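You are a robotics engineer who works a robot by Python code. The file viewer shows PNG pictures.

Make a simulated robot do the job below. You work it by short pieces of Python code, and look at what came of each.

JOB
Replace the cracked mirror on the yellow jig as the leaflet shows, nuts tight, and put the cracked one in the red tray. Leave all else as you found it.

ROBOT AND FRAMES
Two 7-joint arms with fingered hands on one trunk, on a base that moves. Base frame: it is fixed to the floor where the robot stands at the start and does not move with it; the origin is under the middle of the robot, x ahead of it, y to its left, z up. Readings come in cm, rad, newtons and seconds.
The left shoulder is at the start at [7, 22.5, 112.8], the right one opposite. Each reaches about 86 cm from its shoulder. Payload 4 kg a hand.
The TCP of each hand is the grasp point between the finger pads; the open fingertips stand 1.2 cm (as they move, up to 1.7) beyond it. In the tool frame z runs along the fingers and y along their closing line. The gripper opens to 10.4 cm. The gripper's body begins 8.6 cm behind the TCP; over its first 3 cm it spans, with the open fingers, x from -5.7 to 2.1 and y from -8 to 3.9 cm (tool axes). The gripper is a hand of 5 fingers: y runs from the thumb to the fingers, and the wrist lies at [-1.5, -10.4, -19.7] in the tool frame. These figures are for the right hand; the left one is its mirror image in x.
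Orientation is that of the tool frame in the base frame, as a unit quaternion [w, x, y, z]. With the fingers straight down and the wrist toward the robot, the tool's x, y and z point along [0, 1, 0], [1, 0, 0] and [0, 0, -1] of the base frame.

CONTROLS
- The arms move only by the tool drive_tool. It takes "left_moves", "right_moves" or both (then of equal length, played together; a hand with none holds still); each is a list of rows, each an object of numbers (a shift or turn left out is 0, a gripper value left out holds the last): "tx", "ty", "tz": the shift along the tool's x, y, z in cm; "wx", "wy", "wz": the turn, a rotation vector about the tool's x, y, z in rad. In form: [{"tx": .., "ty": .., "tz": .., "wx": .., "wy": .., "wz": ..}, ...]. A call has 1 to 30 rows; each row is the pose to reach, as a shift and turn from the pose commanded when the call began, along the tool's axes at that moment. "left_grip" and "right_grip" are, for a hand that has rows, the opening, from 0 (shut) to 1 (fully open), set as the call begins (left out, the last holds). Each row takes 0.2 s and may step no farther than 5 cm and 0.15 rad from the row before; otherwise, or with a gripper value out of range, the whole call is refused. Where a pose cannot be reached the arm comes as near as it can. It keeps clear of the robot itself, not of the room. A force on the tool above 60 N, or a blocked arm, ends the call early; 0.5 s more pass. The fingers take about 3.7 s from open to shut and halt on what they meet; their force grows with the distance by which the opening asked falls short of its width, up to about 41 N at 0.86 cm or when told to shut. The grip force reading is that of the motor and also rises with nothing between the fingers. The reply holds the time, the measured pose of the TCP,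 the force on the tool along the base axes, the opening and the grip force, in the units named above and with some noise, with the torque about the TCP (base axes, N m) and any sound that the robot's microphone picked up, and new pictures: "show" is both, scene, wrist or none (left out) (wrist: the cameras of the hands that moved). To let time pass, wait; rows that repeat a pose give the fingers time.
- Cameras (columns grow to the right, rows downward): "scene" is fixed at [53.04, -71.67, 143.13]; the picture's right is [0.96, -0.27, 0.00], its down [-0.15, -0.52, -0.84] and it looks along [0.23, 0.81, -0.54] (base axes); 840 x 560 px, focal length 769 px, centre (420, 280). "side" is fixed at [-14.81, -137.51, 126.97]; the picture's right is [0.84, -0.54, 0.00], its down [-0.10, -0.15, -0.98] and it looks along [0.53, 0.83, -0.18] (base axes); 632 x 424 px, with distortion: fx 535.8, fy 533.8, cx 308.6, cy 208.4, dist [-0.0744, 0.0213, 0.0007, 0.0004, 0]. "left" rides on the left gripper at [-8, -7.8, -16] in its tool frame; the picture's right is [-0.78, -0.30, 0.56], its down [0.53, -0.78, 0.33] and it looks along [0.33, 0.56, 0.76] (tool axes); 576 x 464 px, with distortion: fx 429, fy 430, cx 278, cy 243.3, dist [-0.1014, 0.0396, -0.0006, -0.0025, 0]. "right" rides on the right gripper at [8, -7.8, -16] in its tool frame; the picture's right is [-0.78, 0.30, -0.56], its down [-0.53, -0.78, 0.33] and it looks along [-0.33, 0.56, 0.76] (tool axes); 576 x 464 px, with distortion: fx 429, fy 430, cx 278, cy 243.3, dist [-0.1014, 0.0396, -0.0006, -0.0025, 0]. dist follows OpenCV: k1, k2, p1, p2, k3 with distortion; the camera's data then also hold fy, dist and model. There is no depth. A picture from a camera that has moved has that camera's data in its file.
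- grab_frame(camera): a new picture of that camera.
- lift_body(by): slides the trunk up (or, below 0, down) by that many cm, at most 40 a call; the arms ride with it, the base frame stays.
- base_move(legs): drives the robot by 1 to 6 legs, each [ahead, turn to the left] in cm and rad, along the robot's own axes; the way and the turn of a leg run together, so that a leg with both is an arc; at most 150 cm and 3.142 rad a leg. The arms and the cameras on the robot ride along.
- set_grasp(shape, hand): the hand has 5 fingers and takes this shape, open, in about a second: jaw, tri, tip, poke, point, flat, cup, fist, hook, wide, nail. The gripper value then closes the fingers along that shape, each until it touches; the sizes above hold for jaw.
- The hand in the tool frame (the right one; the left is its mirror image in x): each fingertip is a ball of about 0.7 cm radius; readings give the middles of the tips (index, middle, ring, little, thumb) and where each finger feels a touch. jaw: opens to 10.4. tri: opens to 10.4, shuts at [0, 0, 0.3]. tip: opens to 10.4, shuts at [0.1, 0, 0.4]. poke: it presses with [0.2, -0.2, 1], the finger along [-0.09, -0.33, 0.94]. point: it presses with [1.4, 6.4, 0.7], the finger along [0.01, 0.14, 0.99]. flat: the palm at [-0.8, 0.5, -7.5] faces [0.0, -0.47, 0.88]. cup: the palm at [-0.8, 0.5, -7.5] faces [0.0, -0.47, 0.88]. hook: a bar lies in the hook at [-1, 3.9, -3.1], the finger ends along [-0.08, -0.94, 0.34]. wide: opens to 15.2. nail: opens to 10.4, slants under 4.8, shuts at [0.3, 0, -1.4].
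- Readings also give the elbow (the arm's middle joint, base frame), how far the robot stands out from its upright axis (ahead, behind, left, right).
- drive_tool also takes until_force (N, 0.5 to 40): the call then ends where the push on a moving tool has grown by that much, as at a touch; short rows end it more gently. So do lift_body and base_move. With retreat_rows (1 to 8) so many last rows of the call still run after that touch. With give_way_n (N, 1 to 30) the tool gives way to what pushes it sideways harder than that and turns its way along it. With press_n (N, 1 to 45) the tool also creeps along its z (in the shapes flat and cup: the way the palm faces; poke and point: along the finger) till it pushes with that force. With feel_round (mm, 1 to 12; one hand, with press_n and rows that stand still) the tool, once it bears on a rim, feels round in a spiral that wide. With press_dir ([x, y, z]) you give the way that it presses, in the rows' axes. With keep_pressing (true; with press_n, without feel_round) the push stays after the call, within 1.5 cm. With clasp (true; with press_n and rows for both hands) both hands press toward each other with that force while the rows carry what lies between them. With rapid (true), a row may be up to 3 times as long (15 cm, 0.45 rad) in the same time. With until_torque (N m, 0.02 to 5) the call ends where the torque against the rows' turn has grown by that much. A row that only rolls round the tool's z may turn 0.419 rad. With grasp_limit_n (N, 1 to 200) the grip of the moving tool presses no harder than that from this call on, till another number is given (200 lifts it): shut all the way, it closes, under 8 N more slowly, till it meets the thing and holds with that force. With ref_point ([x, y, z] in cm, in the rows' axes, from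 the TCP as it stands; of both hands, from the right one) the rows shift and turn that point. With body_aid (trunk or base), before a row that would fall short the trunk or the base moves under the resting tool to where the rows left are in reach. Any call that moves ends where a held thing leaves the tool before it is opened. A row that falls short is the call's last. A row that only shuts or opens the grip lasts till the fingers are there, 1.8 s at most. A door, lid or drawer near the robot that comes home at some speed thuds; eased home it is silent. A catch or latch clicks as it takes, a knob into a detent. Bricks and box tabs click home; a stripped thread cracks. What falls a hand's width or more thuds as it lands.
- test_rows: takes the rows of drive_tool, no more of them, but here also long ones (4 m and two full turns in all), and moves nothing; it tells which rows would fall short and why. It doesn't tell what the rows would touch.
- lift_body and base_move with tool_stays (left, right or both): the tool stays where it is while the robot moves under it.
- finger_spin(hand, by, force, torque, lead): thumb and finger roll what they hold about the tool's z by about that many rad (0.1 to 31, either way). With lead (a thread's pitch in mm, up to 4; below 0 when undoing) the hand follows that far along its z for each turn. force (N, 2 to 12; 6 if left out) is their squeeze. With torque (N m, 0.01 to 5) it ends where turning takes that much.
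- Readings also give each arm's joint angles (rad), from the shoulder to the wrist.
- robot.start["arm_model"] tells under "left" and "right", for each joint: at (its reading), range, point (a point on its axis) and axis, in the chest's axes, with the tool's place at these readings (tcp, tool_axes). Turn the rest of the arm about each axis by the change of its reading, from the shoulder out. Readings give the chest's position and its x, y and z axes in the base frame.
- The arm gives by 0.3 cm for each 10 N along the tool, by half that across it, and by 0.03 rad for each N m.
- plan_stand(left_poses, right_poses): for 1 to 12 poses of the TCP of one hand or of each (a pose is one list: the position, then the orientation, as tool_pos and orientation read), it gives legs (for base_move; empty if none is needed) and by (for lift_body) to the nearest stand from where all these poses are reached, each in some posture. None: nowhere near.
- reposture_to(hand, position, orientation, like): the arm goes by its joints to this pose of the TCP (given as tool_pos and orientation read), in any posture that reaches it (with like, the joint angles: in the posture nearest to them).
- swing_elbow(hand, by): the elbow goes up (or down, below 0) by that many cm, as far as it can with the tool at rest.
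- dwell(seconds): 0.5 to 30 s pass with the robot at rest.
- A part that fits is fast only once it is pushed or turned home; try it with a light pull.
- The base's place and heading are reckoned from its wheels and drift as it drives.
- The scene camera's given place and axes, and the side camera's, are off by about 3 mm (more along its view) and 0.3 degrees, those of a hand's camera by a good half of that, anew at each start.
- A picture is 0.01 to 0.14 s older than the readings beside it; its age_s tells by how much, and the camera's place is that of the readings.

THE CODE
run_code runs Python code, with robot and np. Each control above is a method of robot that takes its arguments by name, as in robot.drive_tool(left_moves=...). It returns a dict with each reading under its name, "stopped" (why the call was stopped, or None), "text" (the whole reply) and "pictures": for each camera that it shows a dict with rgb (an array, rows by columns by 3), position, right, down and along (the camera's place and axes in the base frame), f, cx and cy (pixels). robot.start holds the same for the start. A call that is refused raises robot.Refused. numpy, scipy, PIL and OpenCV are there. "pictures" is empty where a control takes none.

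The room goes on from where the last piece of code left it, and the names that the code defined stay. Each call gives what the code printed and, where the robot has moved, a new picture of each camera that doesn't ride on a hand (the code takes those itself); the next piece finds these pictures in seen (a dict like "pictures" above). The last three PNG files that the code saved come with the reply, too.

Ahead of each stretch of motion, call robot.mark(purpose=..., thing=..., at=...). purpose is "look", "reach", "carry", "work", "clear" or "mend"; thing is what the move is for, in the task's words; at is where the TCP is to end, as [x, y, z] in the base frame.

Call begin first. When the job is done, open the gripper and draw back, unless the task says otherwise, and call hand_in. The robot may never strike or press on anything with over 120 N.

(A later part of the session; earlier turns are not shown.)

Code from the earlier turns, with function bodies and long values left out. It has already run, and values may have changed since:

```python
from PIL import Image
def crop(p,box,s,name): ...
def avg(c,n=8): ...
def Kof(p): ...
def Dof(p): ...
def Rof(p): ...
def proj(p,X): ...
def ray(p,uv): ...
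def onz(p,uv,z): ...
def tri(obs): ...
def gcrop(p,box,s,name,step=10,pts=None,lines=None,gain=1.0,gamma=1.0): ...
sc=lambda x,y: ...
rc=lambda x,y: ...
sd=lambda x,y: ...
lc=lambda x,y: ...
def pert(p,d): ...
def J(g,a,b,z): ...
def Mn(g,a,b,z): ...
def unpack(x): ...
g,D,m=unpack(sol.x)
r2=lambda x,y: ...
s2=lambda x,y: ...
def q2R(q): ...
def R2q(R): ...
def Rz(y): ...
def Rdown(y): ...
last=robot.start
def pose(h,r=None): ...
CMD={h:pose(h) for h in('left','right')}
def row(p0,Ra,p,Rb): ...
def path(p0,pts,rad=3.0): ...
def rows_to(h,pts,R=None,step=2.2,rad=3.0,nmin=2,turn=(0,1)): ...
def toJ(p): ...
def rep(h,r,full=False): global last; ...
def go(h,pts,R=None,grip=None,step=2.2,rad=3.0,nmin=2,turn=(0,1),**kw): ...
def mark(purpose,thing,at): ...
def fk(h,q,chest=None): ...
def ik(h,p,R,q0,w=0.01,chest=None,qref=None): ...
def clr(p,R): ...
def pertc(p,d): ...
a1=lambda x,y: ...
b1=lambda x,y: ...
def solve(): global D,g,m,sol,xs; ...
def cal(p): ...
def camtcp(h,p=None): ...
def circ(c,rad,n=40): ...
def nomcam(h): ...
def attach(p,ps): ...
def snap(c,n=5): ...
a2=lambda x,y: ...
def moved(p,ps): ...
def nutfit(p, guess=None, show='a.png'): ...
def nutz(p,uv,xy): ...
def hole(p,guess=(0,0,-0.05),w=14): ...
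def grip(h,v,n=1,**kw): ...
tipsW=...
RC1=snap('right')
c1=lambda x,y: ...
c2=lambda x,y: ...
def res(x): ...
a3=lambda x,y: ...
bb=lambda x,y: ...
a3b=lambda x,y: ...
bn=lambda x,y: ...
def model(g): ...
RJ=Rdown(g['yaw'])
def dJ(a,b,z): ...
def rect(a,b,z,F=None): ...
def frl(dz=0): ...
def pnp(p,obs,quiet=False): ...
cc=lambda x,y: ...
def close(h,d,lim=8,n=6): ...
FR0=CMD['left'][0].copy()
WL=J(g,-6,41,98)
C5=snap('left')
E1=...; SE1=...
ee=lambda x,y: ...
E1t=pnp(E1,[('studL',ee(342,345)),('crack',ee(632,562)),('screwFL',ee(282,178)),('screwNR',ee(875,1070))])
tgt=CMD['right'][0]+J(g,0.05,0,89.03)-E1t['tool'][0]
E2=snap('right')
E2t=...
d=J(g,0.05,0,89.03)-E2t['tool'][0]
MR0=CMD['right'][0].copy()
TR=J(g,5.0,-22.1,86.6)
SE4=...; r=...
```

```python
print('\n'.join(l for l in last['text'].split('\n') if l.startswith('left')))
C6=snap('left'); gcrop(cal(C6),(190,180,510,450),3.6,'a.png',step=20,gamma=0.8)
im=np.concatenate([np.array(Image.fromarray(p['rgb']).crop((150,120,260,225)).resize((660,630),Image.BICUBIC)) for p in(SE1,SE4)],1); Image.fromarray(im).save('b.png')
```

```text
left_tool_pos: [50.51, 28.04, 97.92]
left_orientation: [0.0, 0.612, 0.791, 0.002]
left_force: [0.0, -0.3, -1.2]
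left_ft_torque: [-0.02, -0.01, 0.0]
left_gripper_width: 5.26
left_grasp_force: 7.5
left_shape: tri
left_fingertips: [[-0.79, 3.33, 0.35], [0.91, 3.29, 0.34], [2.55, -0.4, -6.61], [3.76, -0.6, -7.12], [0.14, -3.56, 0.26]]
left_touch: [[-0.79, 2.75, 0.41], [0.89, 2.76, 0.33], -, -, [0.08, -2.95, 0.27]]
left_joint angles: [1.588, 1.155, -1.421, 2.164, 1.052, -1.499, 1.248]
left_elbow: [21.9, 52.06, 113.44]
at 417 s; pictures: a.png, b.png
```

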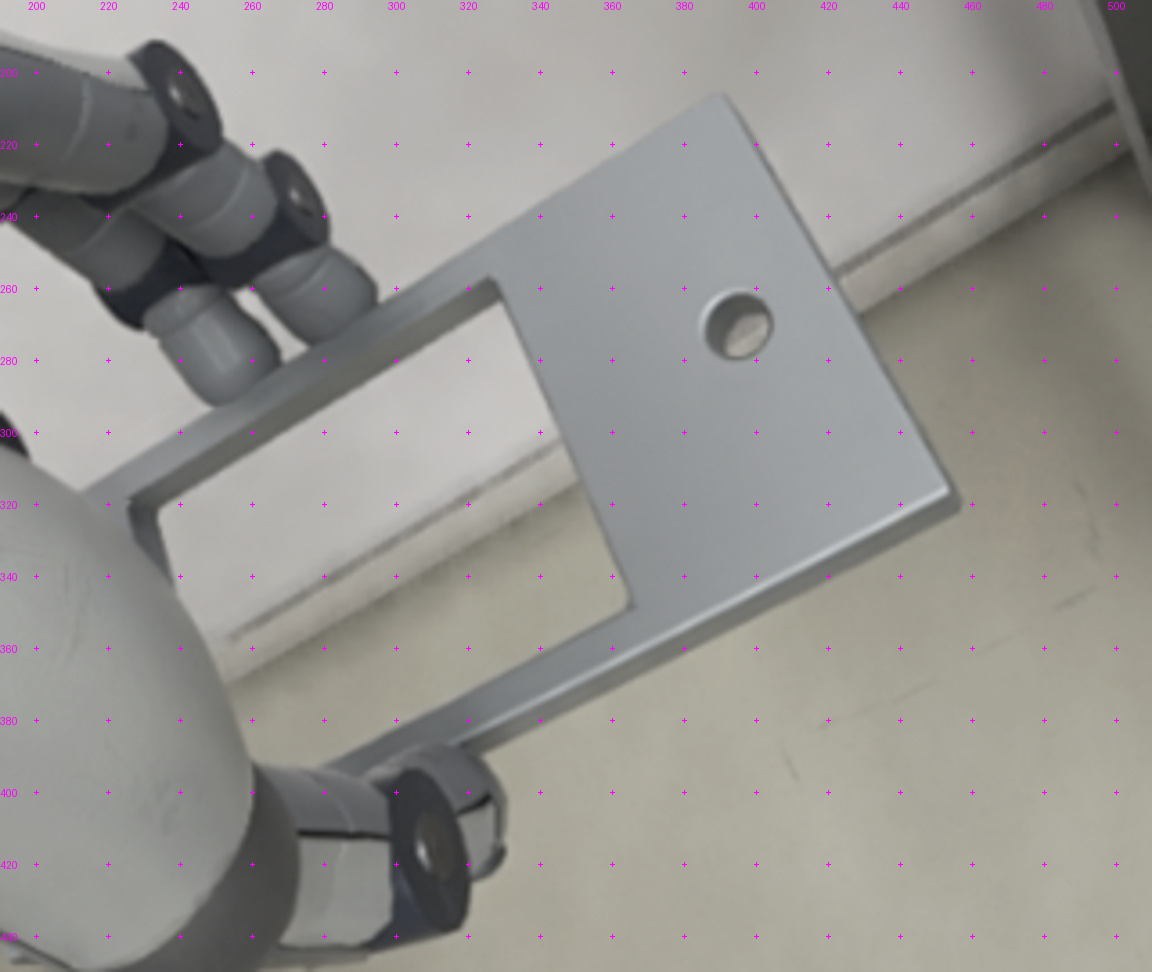

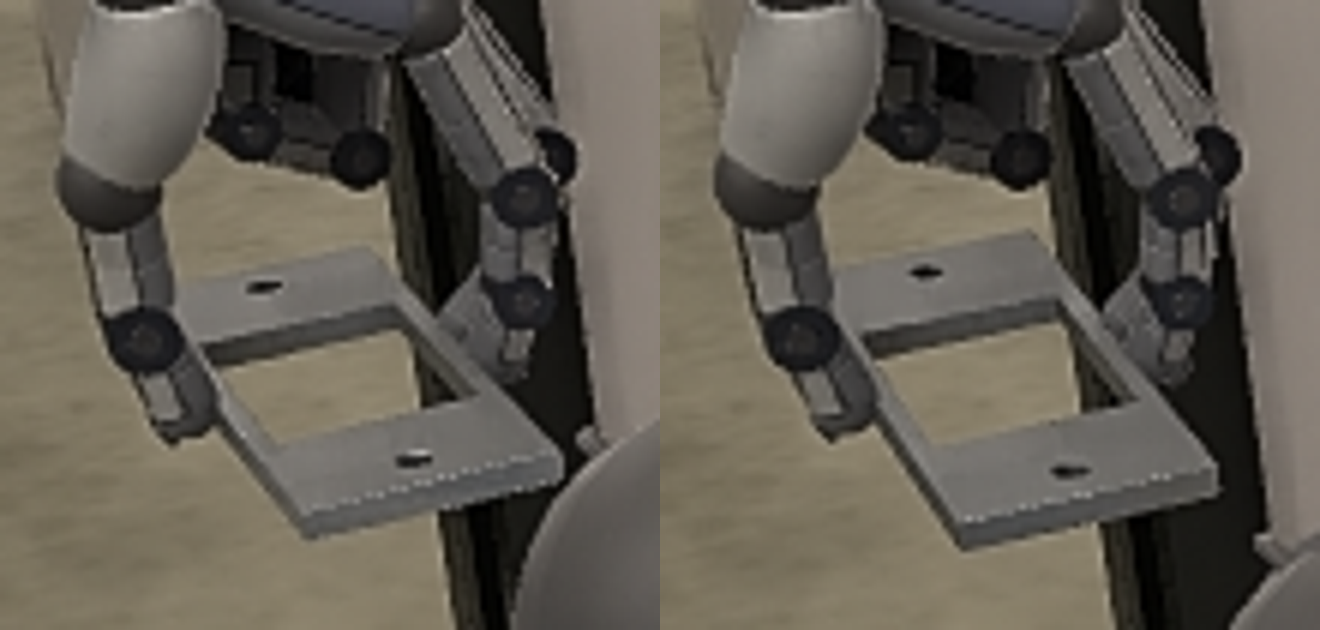

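```python
TR=J(g,5.3,-21.6,86.6); p0=CMD['right'][0]; mark('carry','cracked mirror',TR)
pts=[p0+[0,0,4.5],TR+[0,0,7],TR+[0,0,0.9]]
t=robot.test_rows(right_moves=rows_to('right',pts,step=1.8,rad=4)[0])['text']; print(t)
if 'every row' in t:
    r=go('right',pts,step=1.8,rad=4)
    if not r['stopped']: r=go('right',[TR-[0,0,0.4]],step=0.25,until_force=1.8)
    F1=snap('right'); gcrop(cal(F1),(100,120,440,464),3,'a.png',step=20)
    C7=snap('left'); gcrop(cal(C7),(190,180,510,450),3.6,'b.png',step=20,gamma=0.8)
    print('\n'.join(l for l in last['text'].split('\n') if l.startswith('left')))
```

```text
every row is in reach
right fingertips at the last pose, as now bent (base frame): [[79.7, -28.1, 87.0], [80.1, -29.8, 87.0], [77.0, -32.3, 93.9], [77.3, -33.4, 94.5], [73.5, -30.6, 87.2]]
t: 420.7
right_tool_pos: [76.99, -29.6, 87.22]
right_orientation: [-0.001, 0.61, 0.793, -0.001]
right_force: [-0.3, -0.1, -1.0]
right_ft_torque: [0.03, 0.0, 0.0]
right_gripper_width: 4.99
right_grasp_force: 6.5
right_shape: tri
right_fingertips: [[0.95, 3.12, 0.34], [-0.97, 3.09, 0.42], [-2.56, -0.46, -6.58], [-3.71, -0.43, -7.05], [0.0, -3.6, 0.3]]
right_touch: [[0.86, 2.57, 0.35], [-0.88, 2.54, 0.41], -, -, [0.02, -3.02, 0.33]]
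right_joint angles: [1.225, 0.424, -0.747, 0.695, 0.967, -1.082, -0.201]
right_elbow: [36.02, -35.04, 103.9]
right joints allow a turn about the tool's z of: [1.222, -0.349]
chest position: [-0.03, 0.1, 112.92]
 jig-frame [  5.322 -21.577  87.22 ] rot err [-0.     0.003  0.006] stopped None
t: 422.3
right_tool_pos: [77.0, -29.77, 86.66]
right_orientation: [0.0, 0.61, 0.793, 0.0]
right_force: [0.0, -0.7, 0.5]
right_ft_torque: [0.01, -0.04, -0.02]
right_gripper_width: 5.0
right_grasp_force: 6.9
right_shape: tri
right_fingertips: [[0.95, 3.12, 0.34], [-0.97, 3.09, 0.42], [-2.56, -0.46, -6.58], [-3.71, -0.43, -7.05], [0.0, -3.6, 0.3]]
right_touch: [[1.04, 2.66, 0.48], [-0.94, 2.65, 0.37], -, -, [0.07, -3.05, 0.35]]
right_joint angles: [1.218, 0.419, -0.745, 0.682, 0.967, -1.066, -0.209]
right_elbow: [36.36, -34.68, 103.71]
right joints allow a turn about the tool's z of: [1.222, -0.175]
chest position: [-0.06, 0.1, 112.92]
stopped in row 5 (right hand): the force on the tool changed by as much as was asked; the commanded pose now lies on the row's line, as far along as the tool got
 jig-frame [  5.289 -21.744  86.66 ] rot err [0.    0.    0.006] stopped stopped in row 5 (right hand): the force on the tool changed by as much as was asked; the commanded pose now lies on the row's line, as far along as the tool got
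left_tool_pos: [50.48, 28.03, 97.93]
left_orientation: [0.0, 0.612, 0.791, 0.002]
left_force: [0.9, -0.4, -0.5]
left_ft_torque: [-0.01, -0.02, -0.02]
left_gripper_width: 5.28
left_grasp_force: 8.0
left_shape: tri
left_fingertips: [[-0.79, 3.33, 0.35], [0.91, 3.29, 0.34], [2.55, -0.4, -6.61], [3.76, -0.6, -7.12], [-0.02, -3.56, 0.28]]
left_touch: [[-0.89, 2.81, 0.4], [0.9, 2.76, 0.45], -, -, [-0.02, -3.02, 0.34]]
left_joint angles: [1.587, 1.157, -1.422, 2.164, 1.051, -1.497, 1.25]
left_elbow: [21.9, 52.06, 113.44]
at 422 s; pictures: scene, side, a.png, b.png
```

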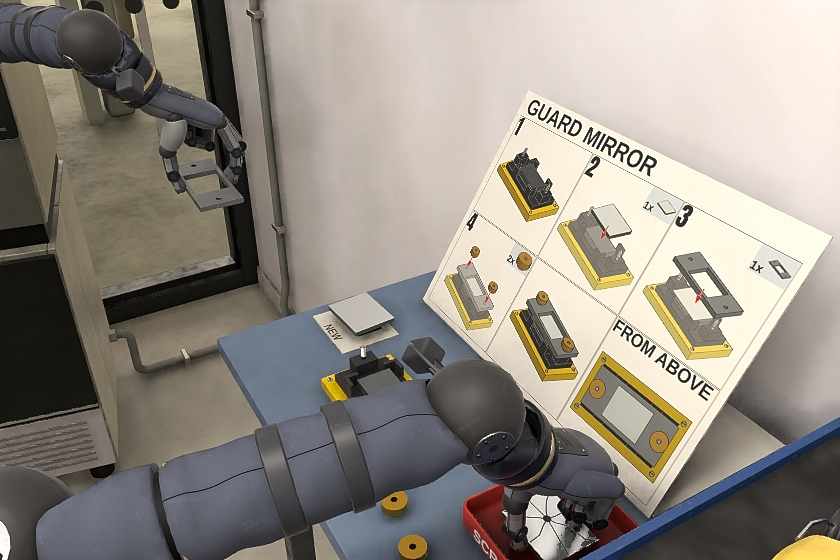

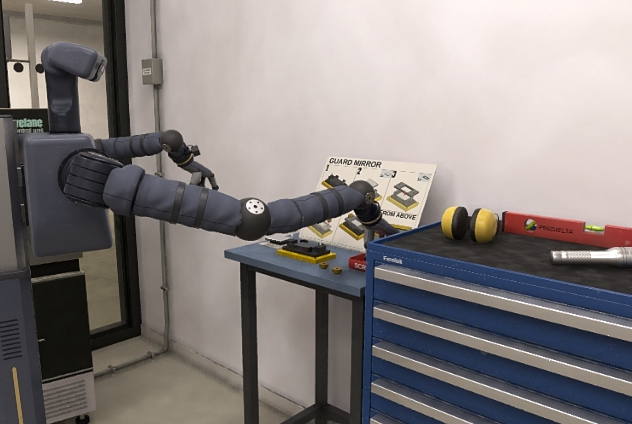

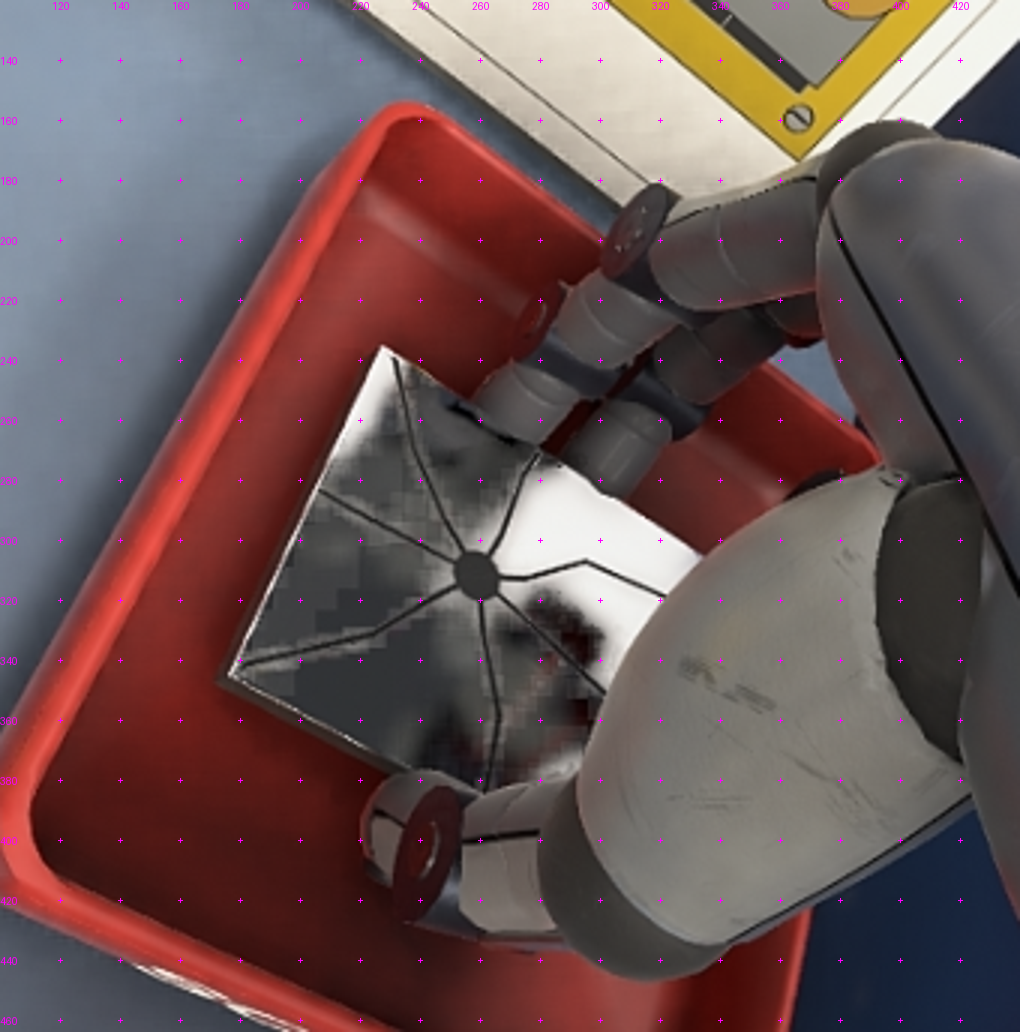

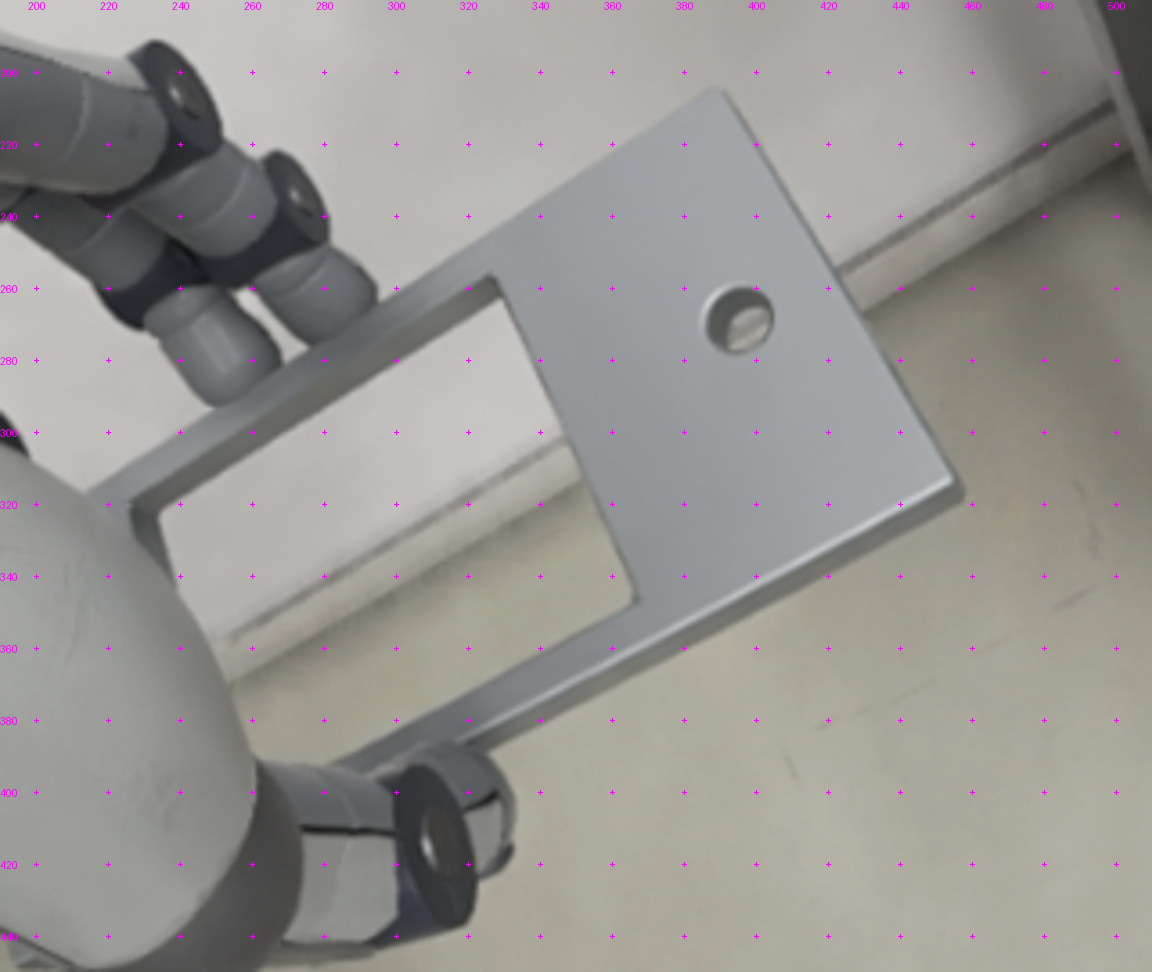

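```python
p0=CMD['right'][0]; mark('clear','cracked mirror',p0+[0,0,8])
r=grip('right',0.63)
RM=Rdown(g['myaw']-0.005); NM=Mn(g,0.12,0,86.96)
mark('reach','new mirror',NM)
pts=[p0+[0,0,8.5],NM+[0,0,8.5],NM+[0,0,3]]
t=robot.test_rows(right_moves=rows_to('right',pts,RM,step=2.0,rad=5)[0])['text']; print(t)
if 'every row' in t:
    r=go('right',pts,RM,step=2.0,rad=5,grip=0.68,turn=(0.2,0.9))
    G1=snap('right'); SG1=snap('scene')
    gcrop(cal(G1),(60,170,360,464),3.8,'a.png',step=20,pts=[v for k,v in m.items() if k[0] in 'smc']+tipsW('right'),gamma=0.8)
    gcrop(cal(SG1),(320,320,480,480),7,'b.png',pts=tipsW('right'),gamma=0.6)
```

```text
t: 423.8
right_tool_pos: [77.0, -29.8, 86.65]
right_orientation: [-0.001, 0.61, 0.793, -0.001]
right_force: [-1.6, 0.3, -0.1]
right_mean force: [-0.31, -0.08, 0.42]
right_ft_torque: [0.01, -0.06, 0.0]
right_gripper_width: 6.63
right_grasp_force: 0.1
right_shape: tri
right_fingertips: [[0.94, 4.0, 0.37], [-0.79, 4.28, 0.44], [-2.52, -0.66, -5.64], [-3.74, -0.86, -6.28], [0.02, -4.14, 0.31]]
right_touch: [-, [-1.17, 4.25, 1.26], -, -, -]
right_joint angles: [1.218, 0.419, -0.745, 0.682, 0.965, -1.066, -0.208]
right_elbow: [36.36, -34.68, 103.71]
right joints allow a turn about the tool's z of: [1.222, -0.175]
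chest position: [-0.05, 0.1, 112.92]
 jig-frame [  5.281 -21.773  86.65 ] rot err [-0.     0.003  0.006] stopped None
every row is in reach
right fingertips at the last pose, as now bent (base frame): [[70.6, 9.4, 89.6], [71.4, 7.9, 89.6], [67.2, 4.7, 95.6], [67.5, 3.5, 96.3], [63.2, 6.0, 89.7]]
t: 429.2
right_tool_pos: [66.82, 7.35, 89.92]
right_orientation: [0.0, 0.587, 0.81, -0.001]
right_force: [0.7, 0.8, 0.0]
right_ft_torque: [0.0, 0.01, -0.01]
right_gripper_width: 6.98
right_grasp_force: 0.0
right_shape: tri
right_fingertips: [[0.88, 4.36, 0.35], [-0.77, 4.27, 0.4], [-2.52, -0.66, -5.64], [-3.68, -0.74, -6.16], [0.05, -4.33, 0.29]]
right_joint angles: [1.197, -0.017, -1.002, 1.108, 0.595, -1.328, 0.595]
right_elbow: [37.89, -20.47, 101.99]
right joints allow a turn about the tool's z of: [0.873, -1.047]
chest position: [-0.04, 0.11, 112.87]
 jig-frame [ 4.729 16.742 89.92 ] rot err [-0.002  0.001  0.064] stopped None
at 429 s; pictures: scene, side, a.png, b.png
```

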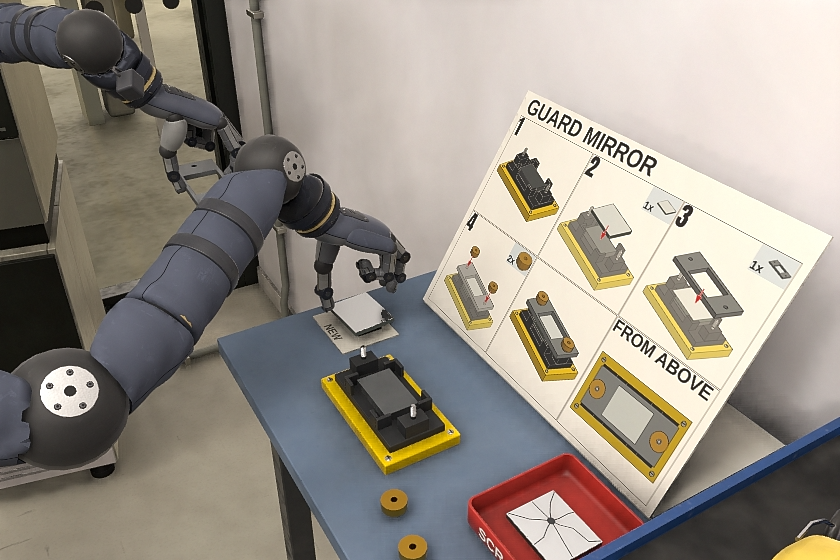

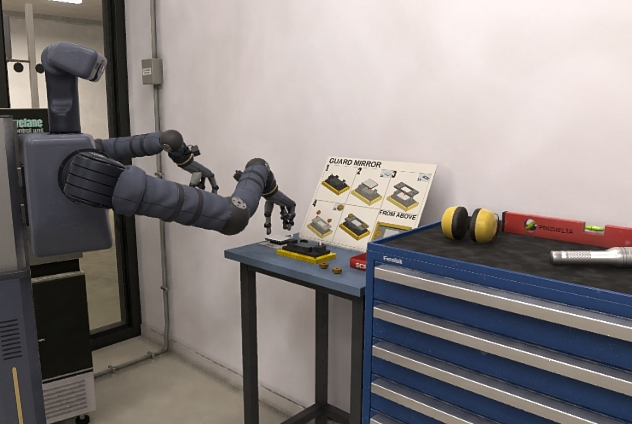

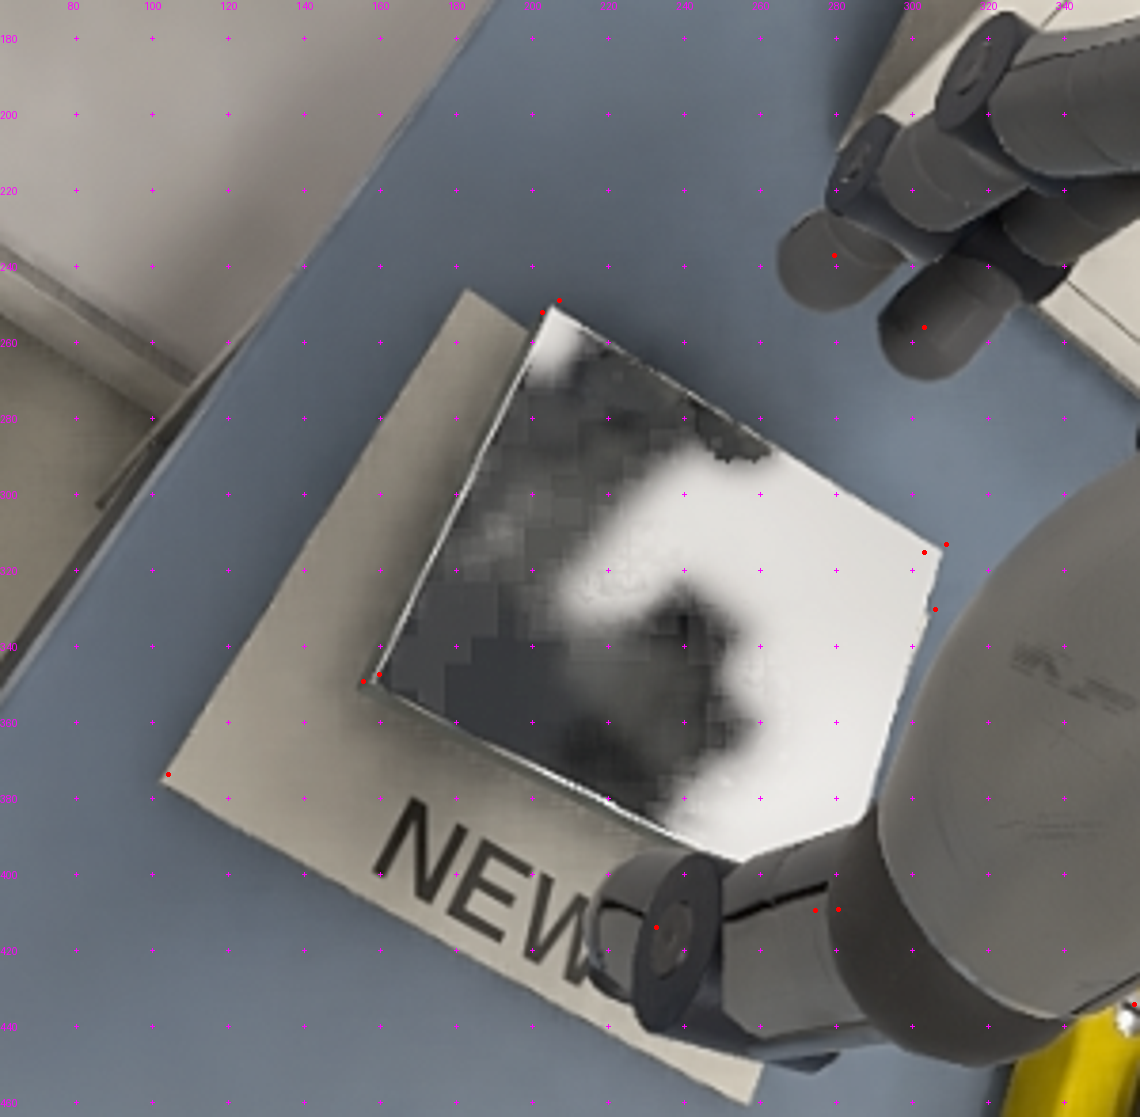

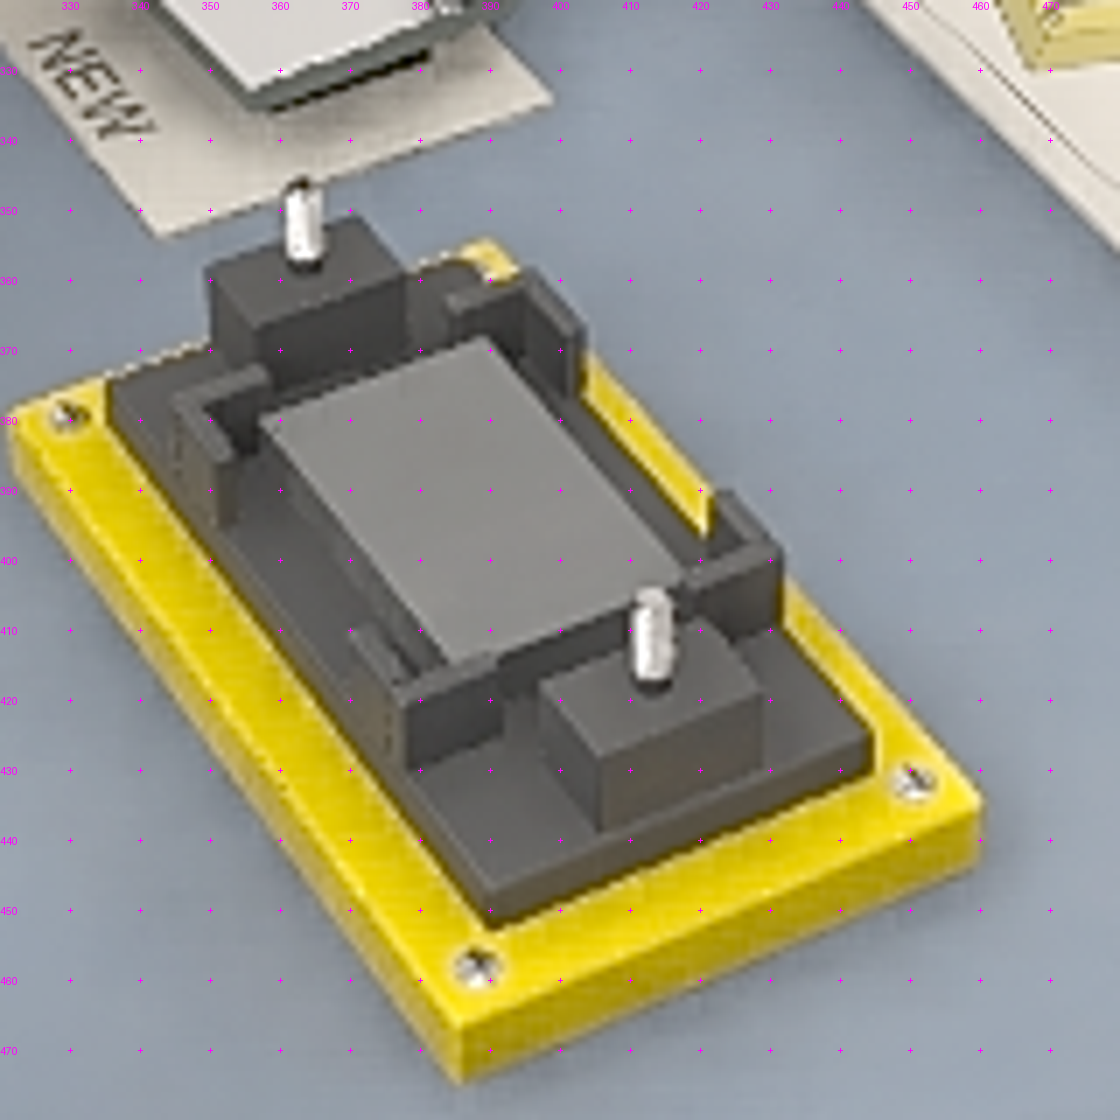

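```python
G1t=pnp(G1,[('mFL',ee(551,303)),('mNL',ee(370,683)),('mFR',ee(944,550))])
tgt=CMD['right'][0]+Mn(g,0.15,0,86.93)-G1t['tool'][0]; print(tgt-CMD['right'][0])
r=go('right',[tgt],step=0.7,until_force=3)
G2=snap('right')
gcrop(cal(G2),(60,170,360,464),3.8,'a.png',step=20,pts=[v for k,v in m.items() if k[0] in 'smc']+tipsW('right'),gamma=0.8)
```

```text
pnp [ 4.879 16.672 89.85 ] [-0.001  0.001  0.063] sd [0.032 0.018 0.06 ] res [ 0.3  0.2 -0.  -0.1 -0.3 -0.1]
[ 0.31 -0.05 -2.92]
t: 431.1
right_tool_pos: [67.5, 7.11, 86.94]
right_orientation: [0.0, 0.587, 0.81, -0.001]
right_force: [0.3, 0.6, 1.2]
right_ft_torque: [0.01, -0.04, -0.02]
right_gripper_width: 6.98
right_grasp_force: 0.0
right_shape: tri
right_fingertips: [[0.88, 4.36, 0.35], [-0.77, 4.27, 0.4], [-2.52, -0.66, -5.64], [-3.68, -0.74, -6.16], [0.05, -4.33, 0.29]]
right_joint angles: [1.159, -0.021, -1.014, 1.068, 0.572, -1.267, 0.585]
right_elbow: [37.57, -20.08, 100.42]
right joints allow a turn about the tool's z of: [0.873, -1.047]
chest position: [-0.04, 0.11, 112.87]
 jig-frame [ 5.327 16.34  86.94 ] rot err [-0.002  0.001  0.064] stopped None
at 431 s; pictures: scene, side, a.png
```

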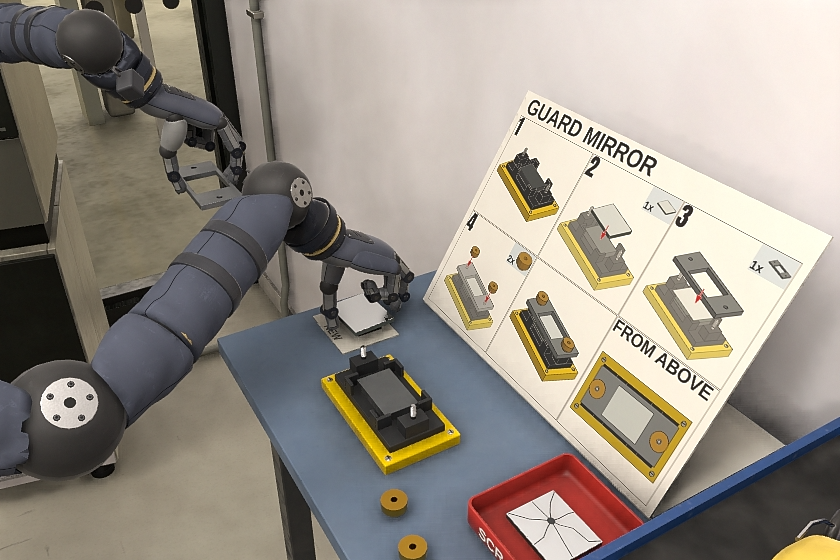

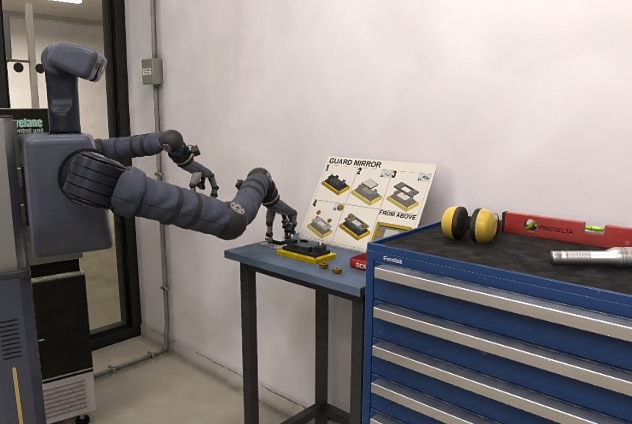

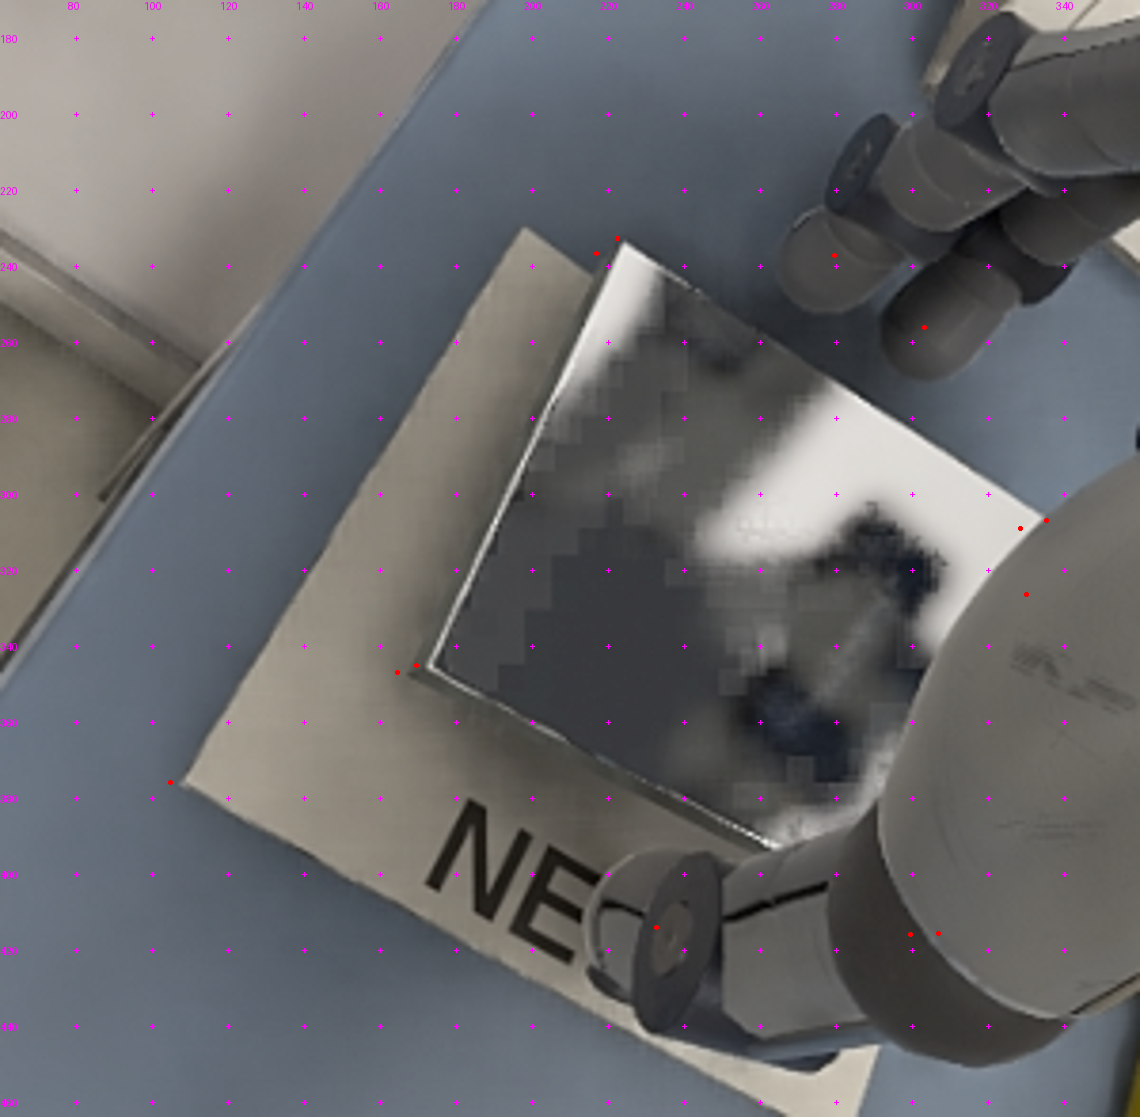

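```python
G2t=pnp(G2,[('mFL',ee(624,239)),('mNL',ee(426,668)),('cardNL',ee(180,781))])
r=close('right',np.array([-0.05,0.03,0.02]),lim=8)
if r['right_gripper_width']>4.8:
    mark('carry','new mirror',J(g,0.15,0,89.05))
    r=go('right',[CMD['right'][0]+[0,0,1.5]],step=0.5)
    G3=snap('right'); SG3=snap('scene')
    gcrop(cal(G3),(60,170,360,464),3.8,'a.png',step=20,pts=tipsW('right'),gamma=0.8)
    gcrop(cal(SG3),(300,250,430,360),8,'b.png',pts=tipsW('right'),gamma=0.7)
```

```text
pnp [ 5.282 16.424 86.943] [-0.002  0.002  0.063] sd [0.023 0.014 0.054] res [ 0.1  0.1 -0.1 -0.5 -0.1  0.4]
t: 433.4
right_tool_pos: [67.41, 7.18, 87.14]
right_orientation: [0.0, 0.587, 0.81, -0.001]
right_force: [0.1, 0.6, 0.5]
right_mean force: [0.07, 0.08, 0.28]
right_ft_torque: [0.03, -0.03, -0.04]
right_gripper_width: 5.05
right_grasp_force: 8.4
right_shape: tri
right_fingertips: [[0.87, 3.23, 0.47], [-0.85, 3.29, 0.52], [-2.46, -0.49, -6.42], [-3.72, -0.58, -7.0], [-0.01, -3.42, 0.29]]
right_touch: [[0.89, 2.77, 0.43], [-0.72, 2.83, 0.35], -, -, [-0.04, -2.77, 0.26]]
right_joint angles: [1.159, -0.021, -1.014, 1.072, 0.571, -1.269, 0.588]
right_elbow: [37.57, -20.08, 100.42]
right joints allow a turn about the tool's z of: [0.873, -1.047]
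chest position: [-0.04, 0.11, 112.87]
 jig-frame [ 5.257 16.43  87.14 ] rot err [-0.002  0.001  0.064] stopped None
t: 434.5
right_tool_pos: [67.33, 7.34, 88.65]
right_orientation: [0.0, 0.587, 0.81, -0.001]
right_force: [0.4, 0.0, -0.5]
right_ft_torque: [0.03, -0.04, 0.03]
right_gripper_width: 5.04
right_grasp_force: 8.1
right_shape: tri
right_fingertips: [[0.87, 3.23, 0.47], [-0.85, 3.29, 0.52], [-2.46, -0.49, -6.42], [-3.73, -0.43, -6.97], [-0.01, -3.42, 0.29]]
right_touch: [[0.85, 2.67, 0.39], [-0.84, 2.79, 0.36], -, -, [0.0, -2.81, 0.29]]
right_joint angles: [1.178, -0.021, -1.004, 1.086, 0.581, -1.299, 0.585]
right_elbow: [37.77, -20.17, 101.2]
right joints allow a turn about the tool's z of: [0.873, -1.047]
chest position: [-0.04, 0.12, 112.87]
 jig-frame [ 5.22  16.605 88.65 ] rot err [-0.002  0.001  0.064] stopped None
at 435 s; pictures: scene, side, a.png, b.png
```

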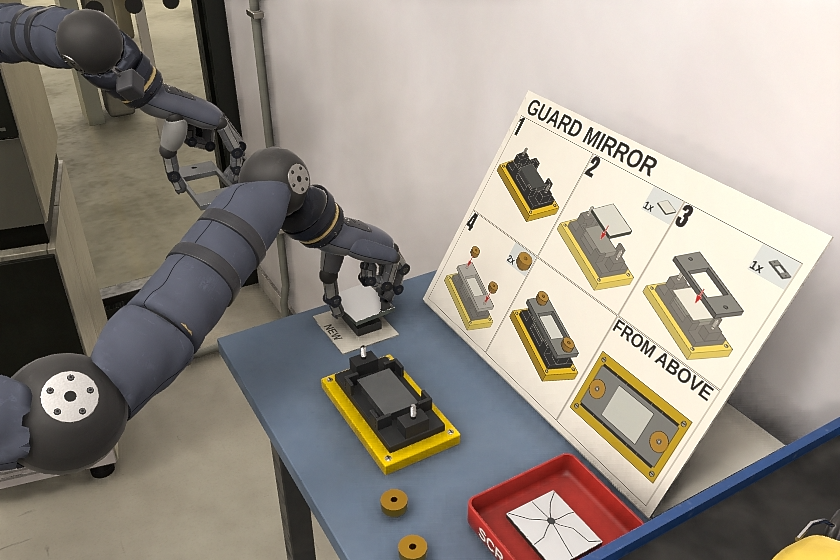

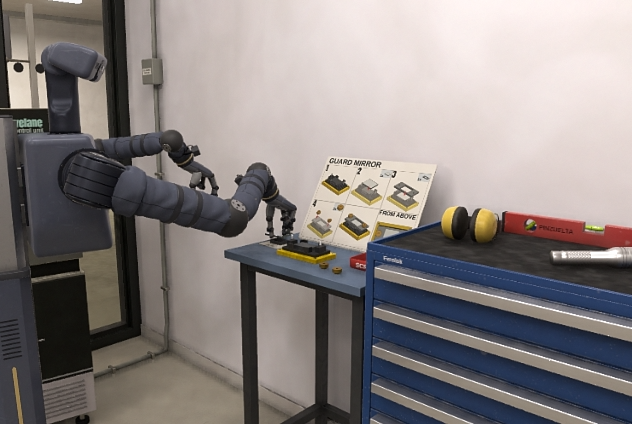

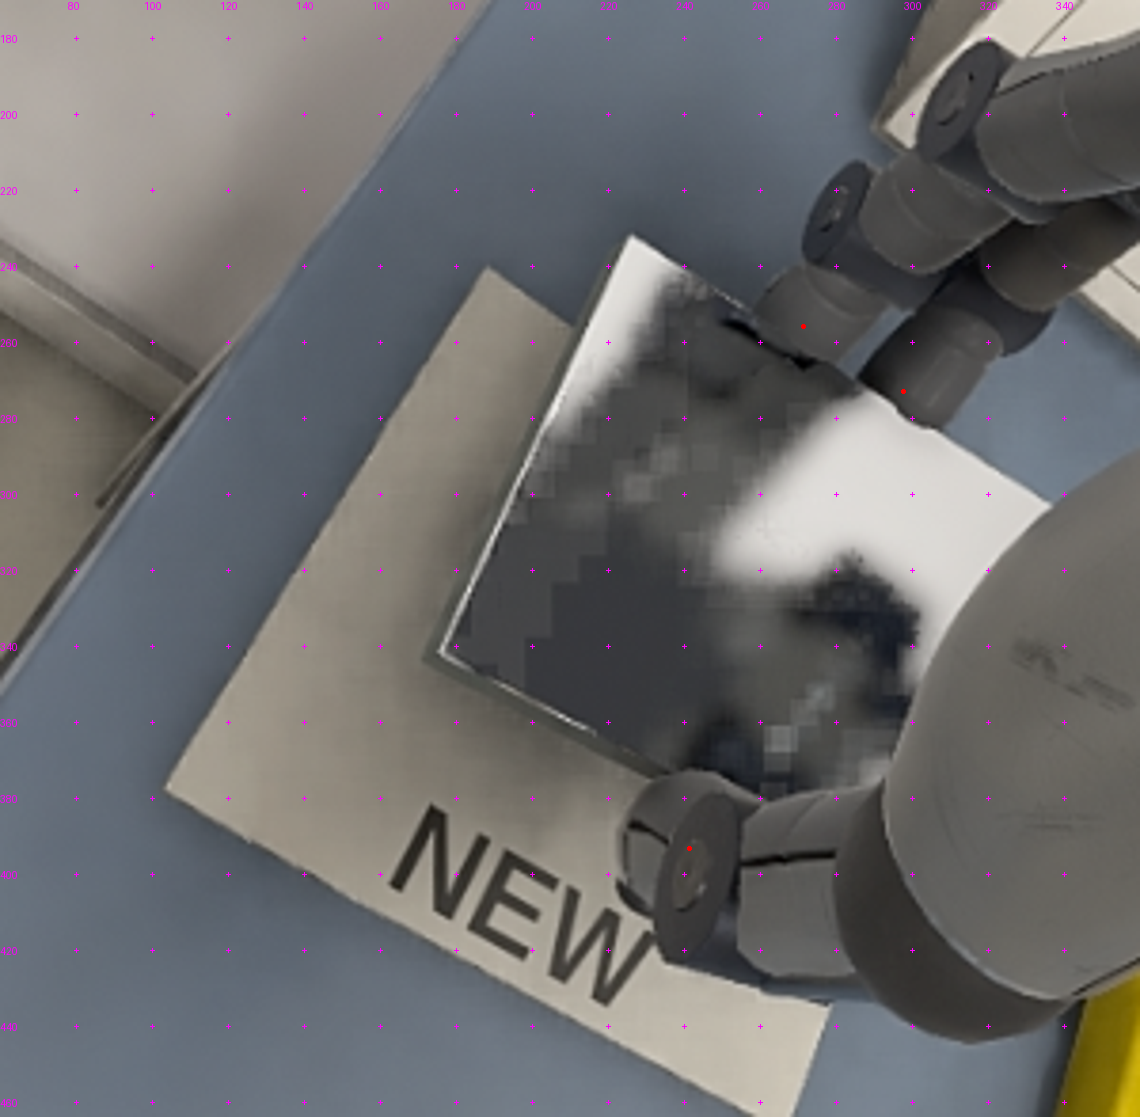

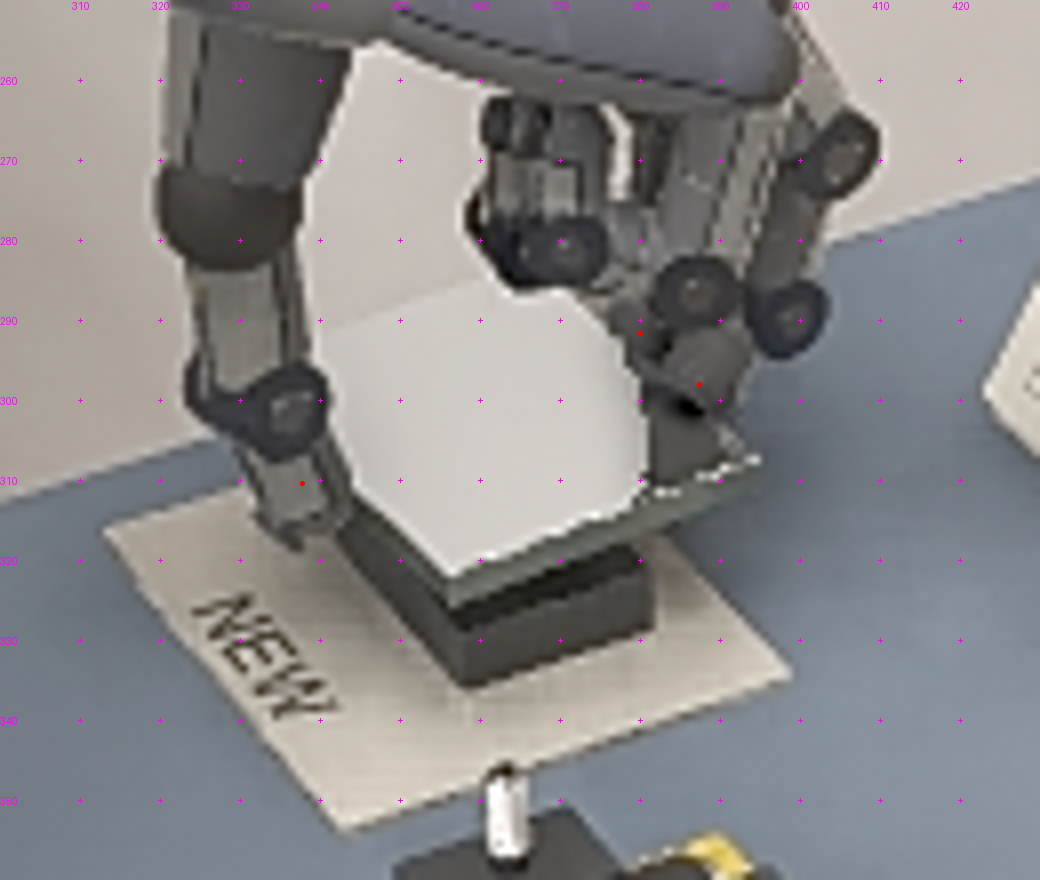

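```python
p0=CMD['right'][0]; off=p0-(G2t['tool'][0]+[-0.05,0.03,1.52]); print(off)
H=J(g,0.06,-0.05,90.1)+off
r=go('right',[np.r_[p0[:2],94.5],np.r_[H[:2],94.5],H],Rdown(g['yaw']),step=1.6,rad=4)
G4=snap('right'); SG4=snap('scene')
gcrop(G4,(55,180,225,380),6,'a.png',step=20,gamma=0.6)
gcrop(G4,(180,215,350,464),5,'b.png',step=20,gamma=0.7)
gcrop(SG4,(335,340,445,440),10,'c.png',gamma=0.6)
```

```text
[0.139 0.029 0.097]
t: 438.0
right_tool_pos: [66.52, -9.96, 90.21]
right_orientation: [-0.001, 0.613, 0.79, 0.0]
right_force: [0.0, 1.1, -1.8]
right_ft_torque: [-0.04, 0.01, 0.0]
right_gripper_width: 5.04
right_grasp_force: 8.0
right_shape: tri
right_fingertips: [[0.89, 3.24, 0.46], [-0.85, 3.29, 0.52], [-2.46, -0.49, -6.42], [-3.73, -0.43, -6.97], [-0.01, -3.42, 0.29]]
right_touch: [[0.91, 2.67, 0.37], [-0.8, 2.88, 0.35], -, -, [0.0, -2.79, 0.3]]
right_joint angles: [1.08, 0.394, -0.88, 1.456, 0.709, -1.384, 0.51]
right_elbow: [34.93, -33.87, 99.57]
right joints allow a turn about the tool's z of: [1.92, -1.571]
chest position: [0.01, 0.06, 112.96]
 jig-frame [ 0.103  0.059 90.21 ] rot err [ 0.001  0.002 -0.002] stopped None
at 438 s; pictures: scene, side, a.png, b.png, c.png
```

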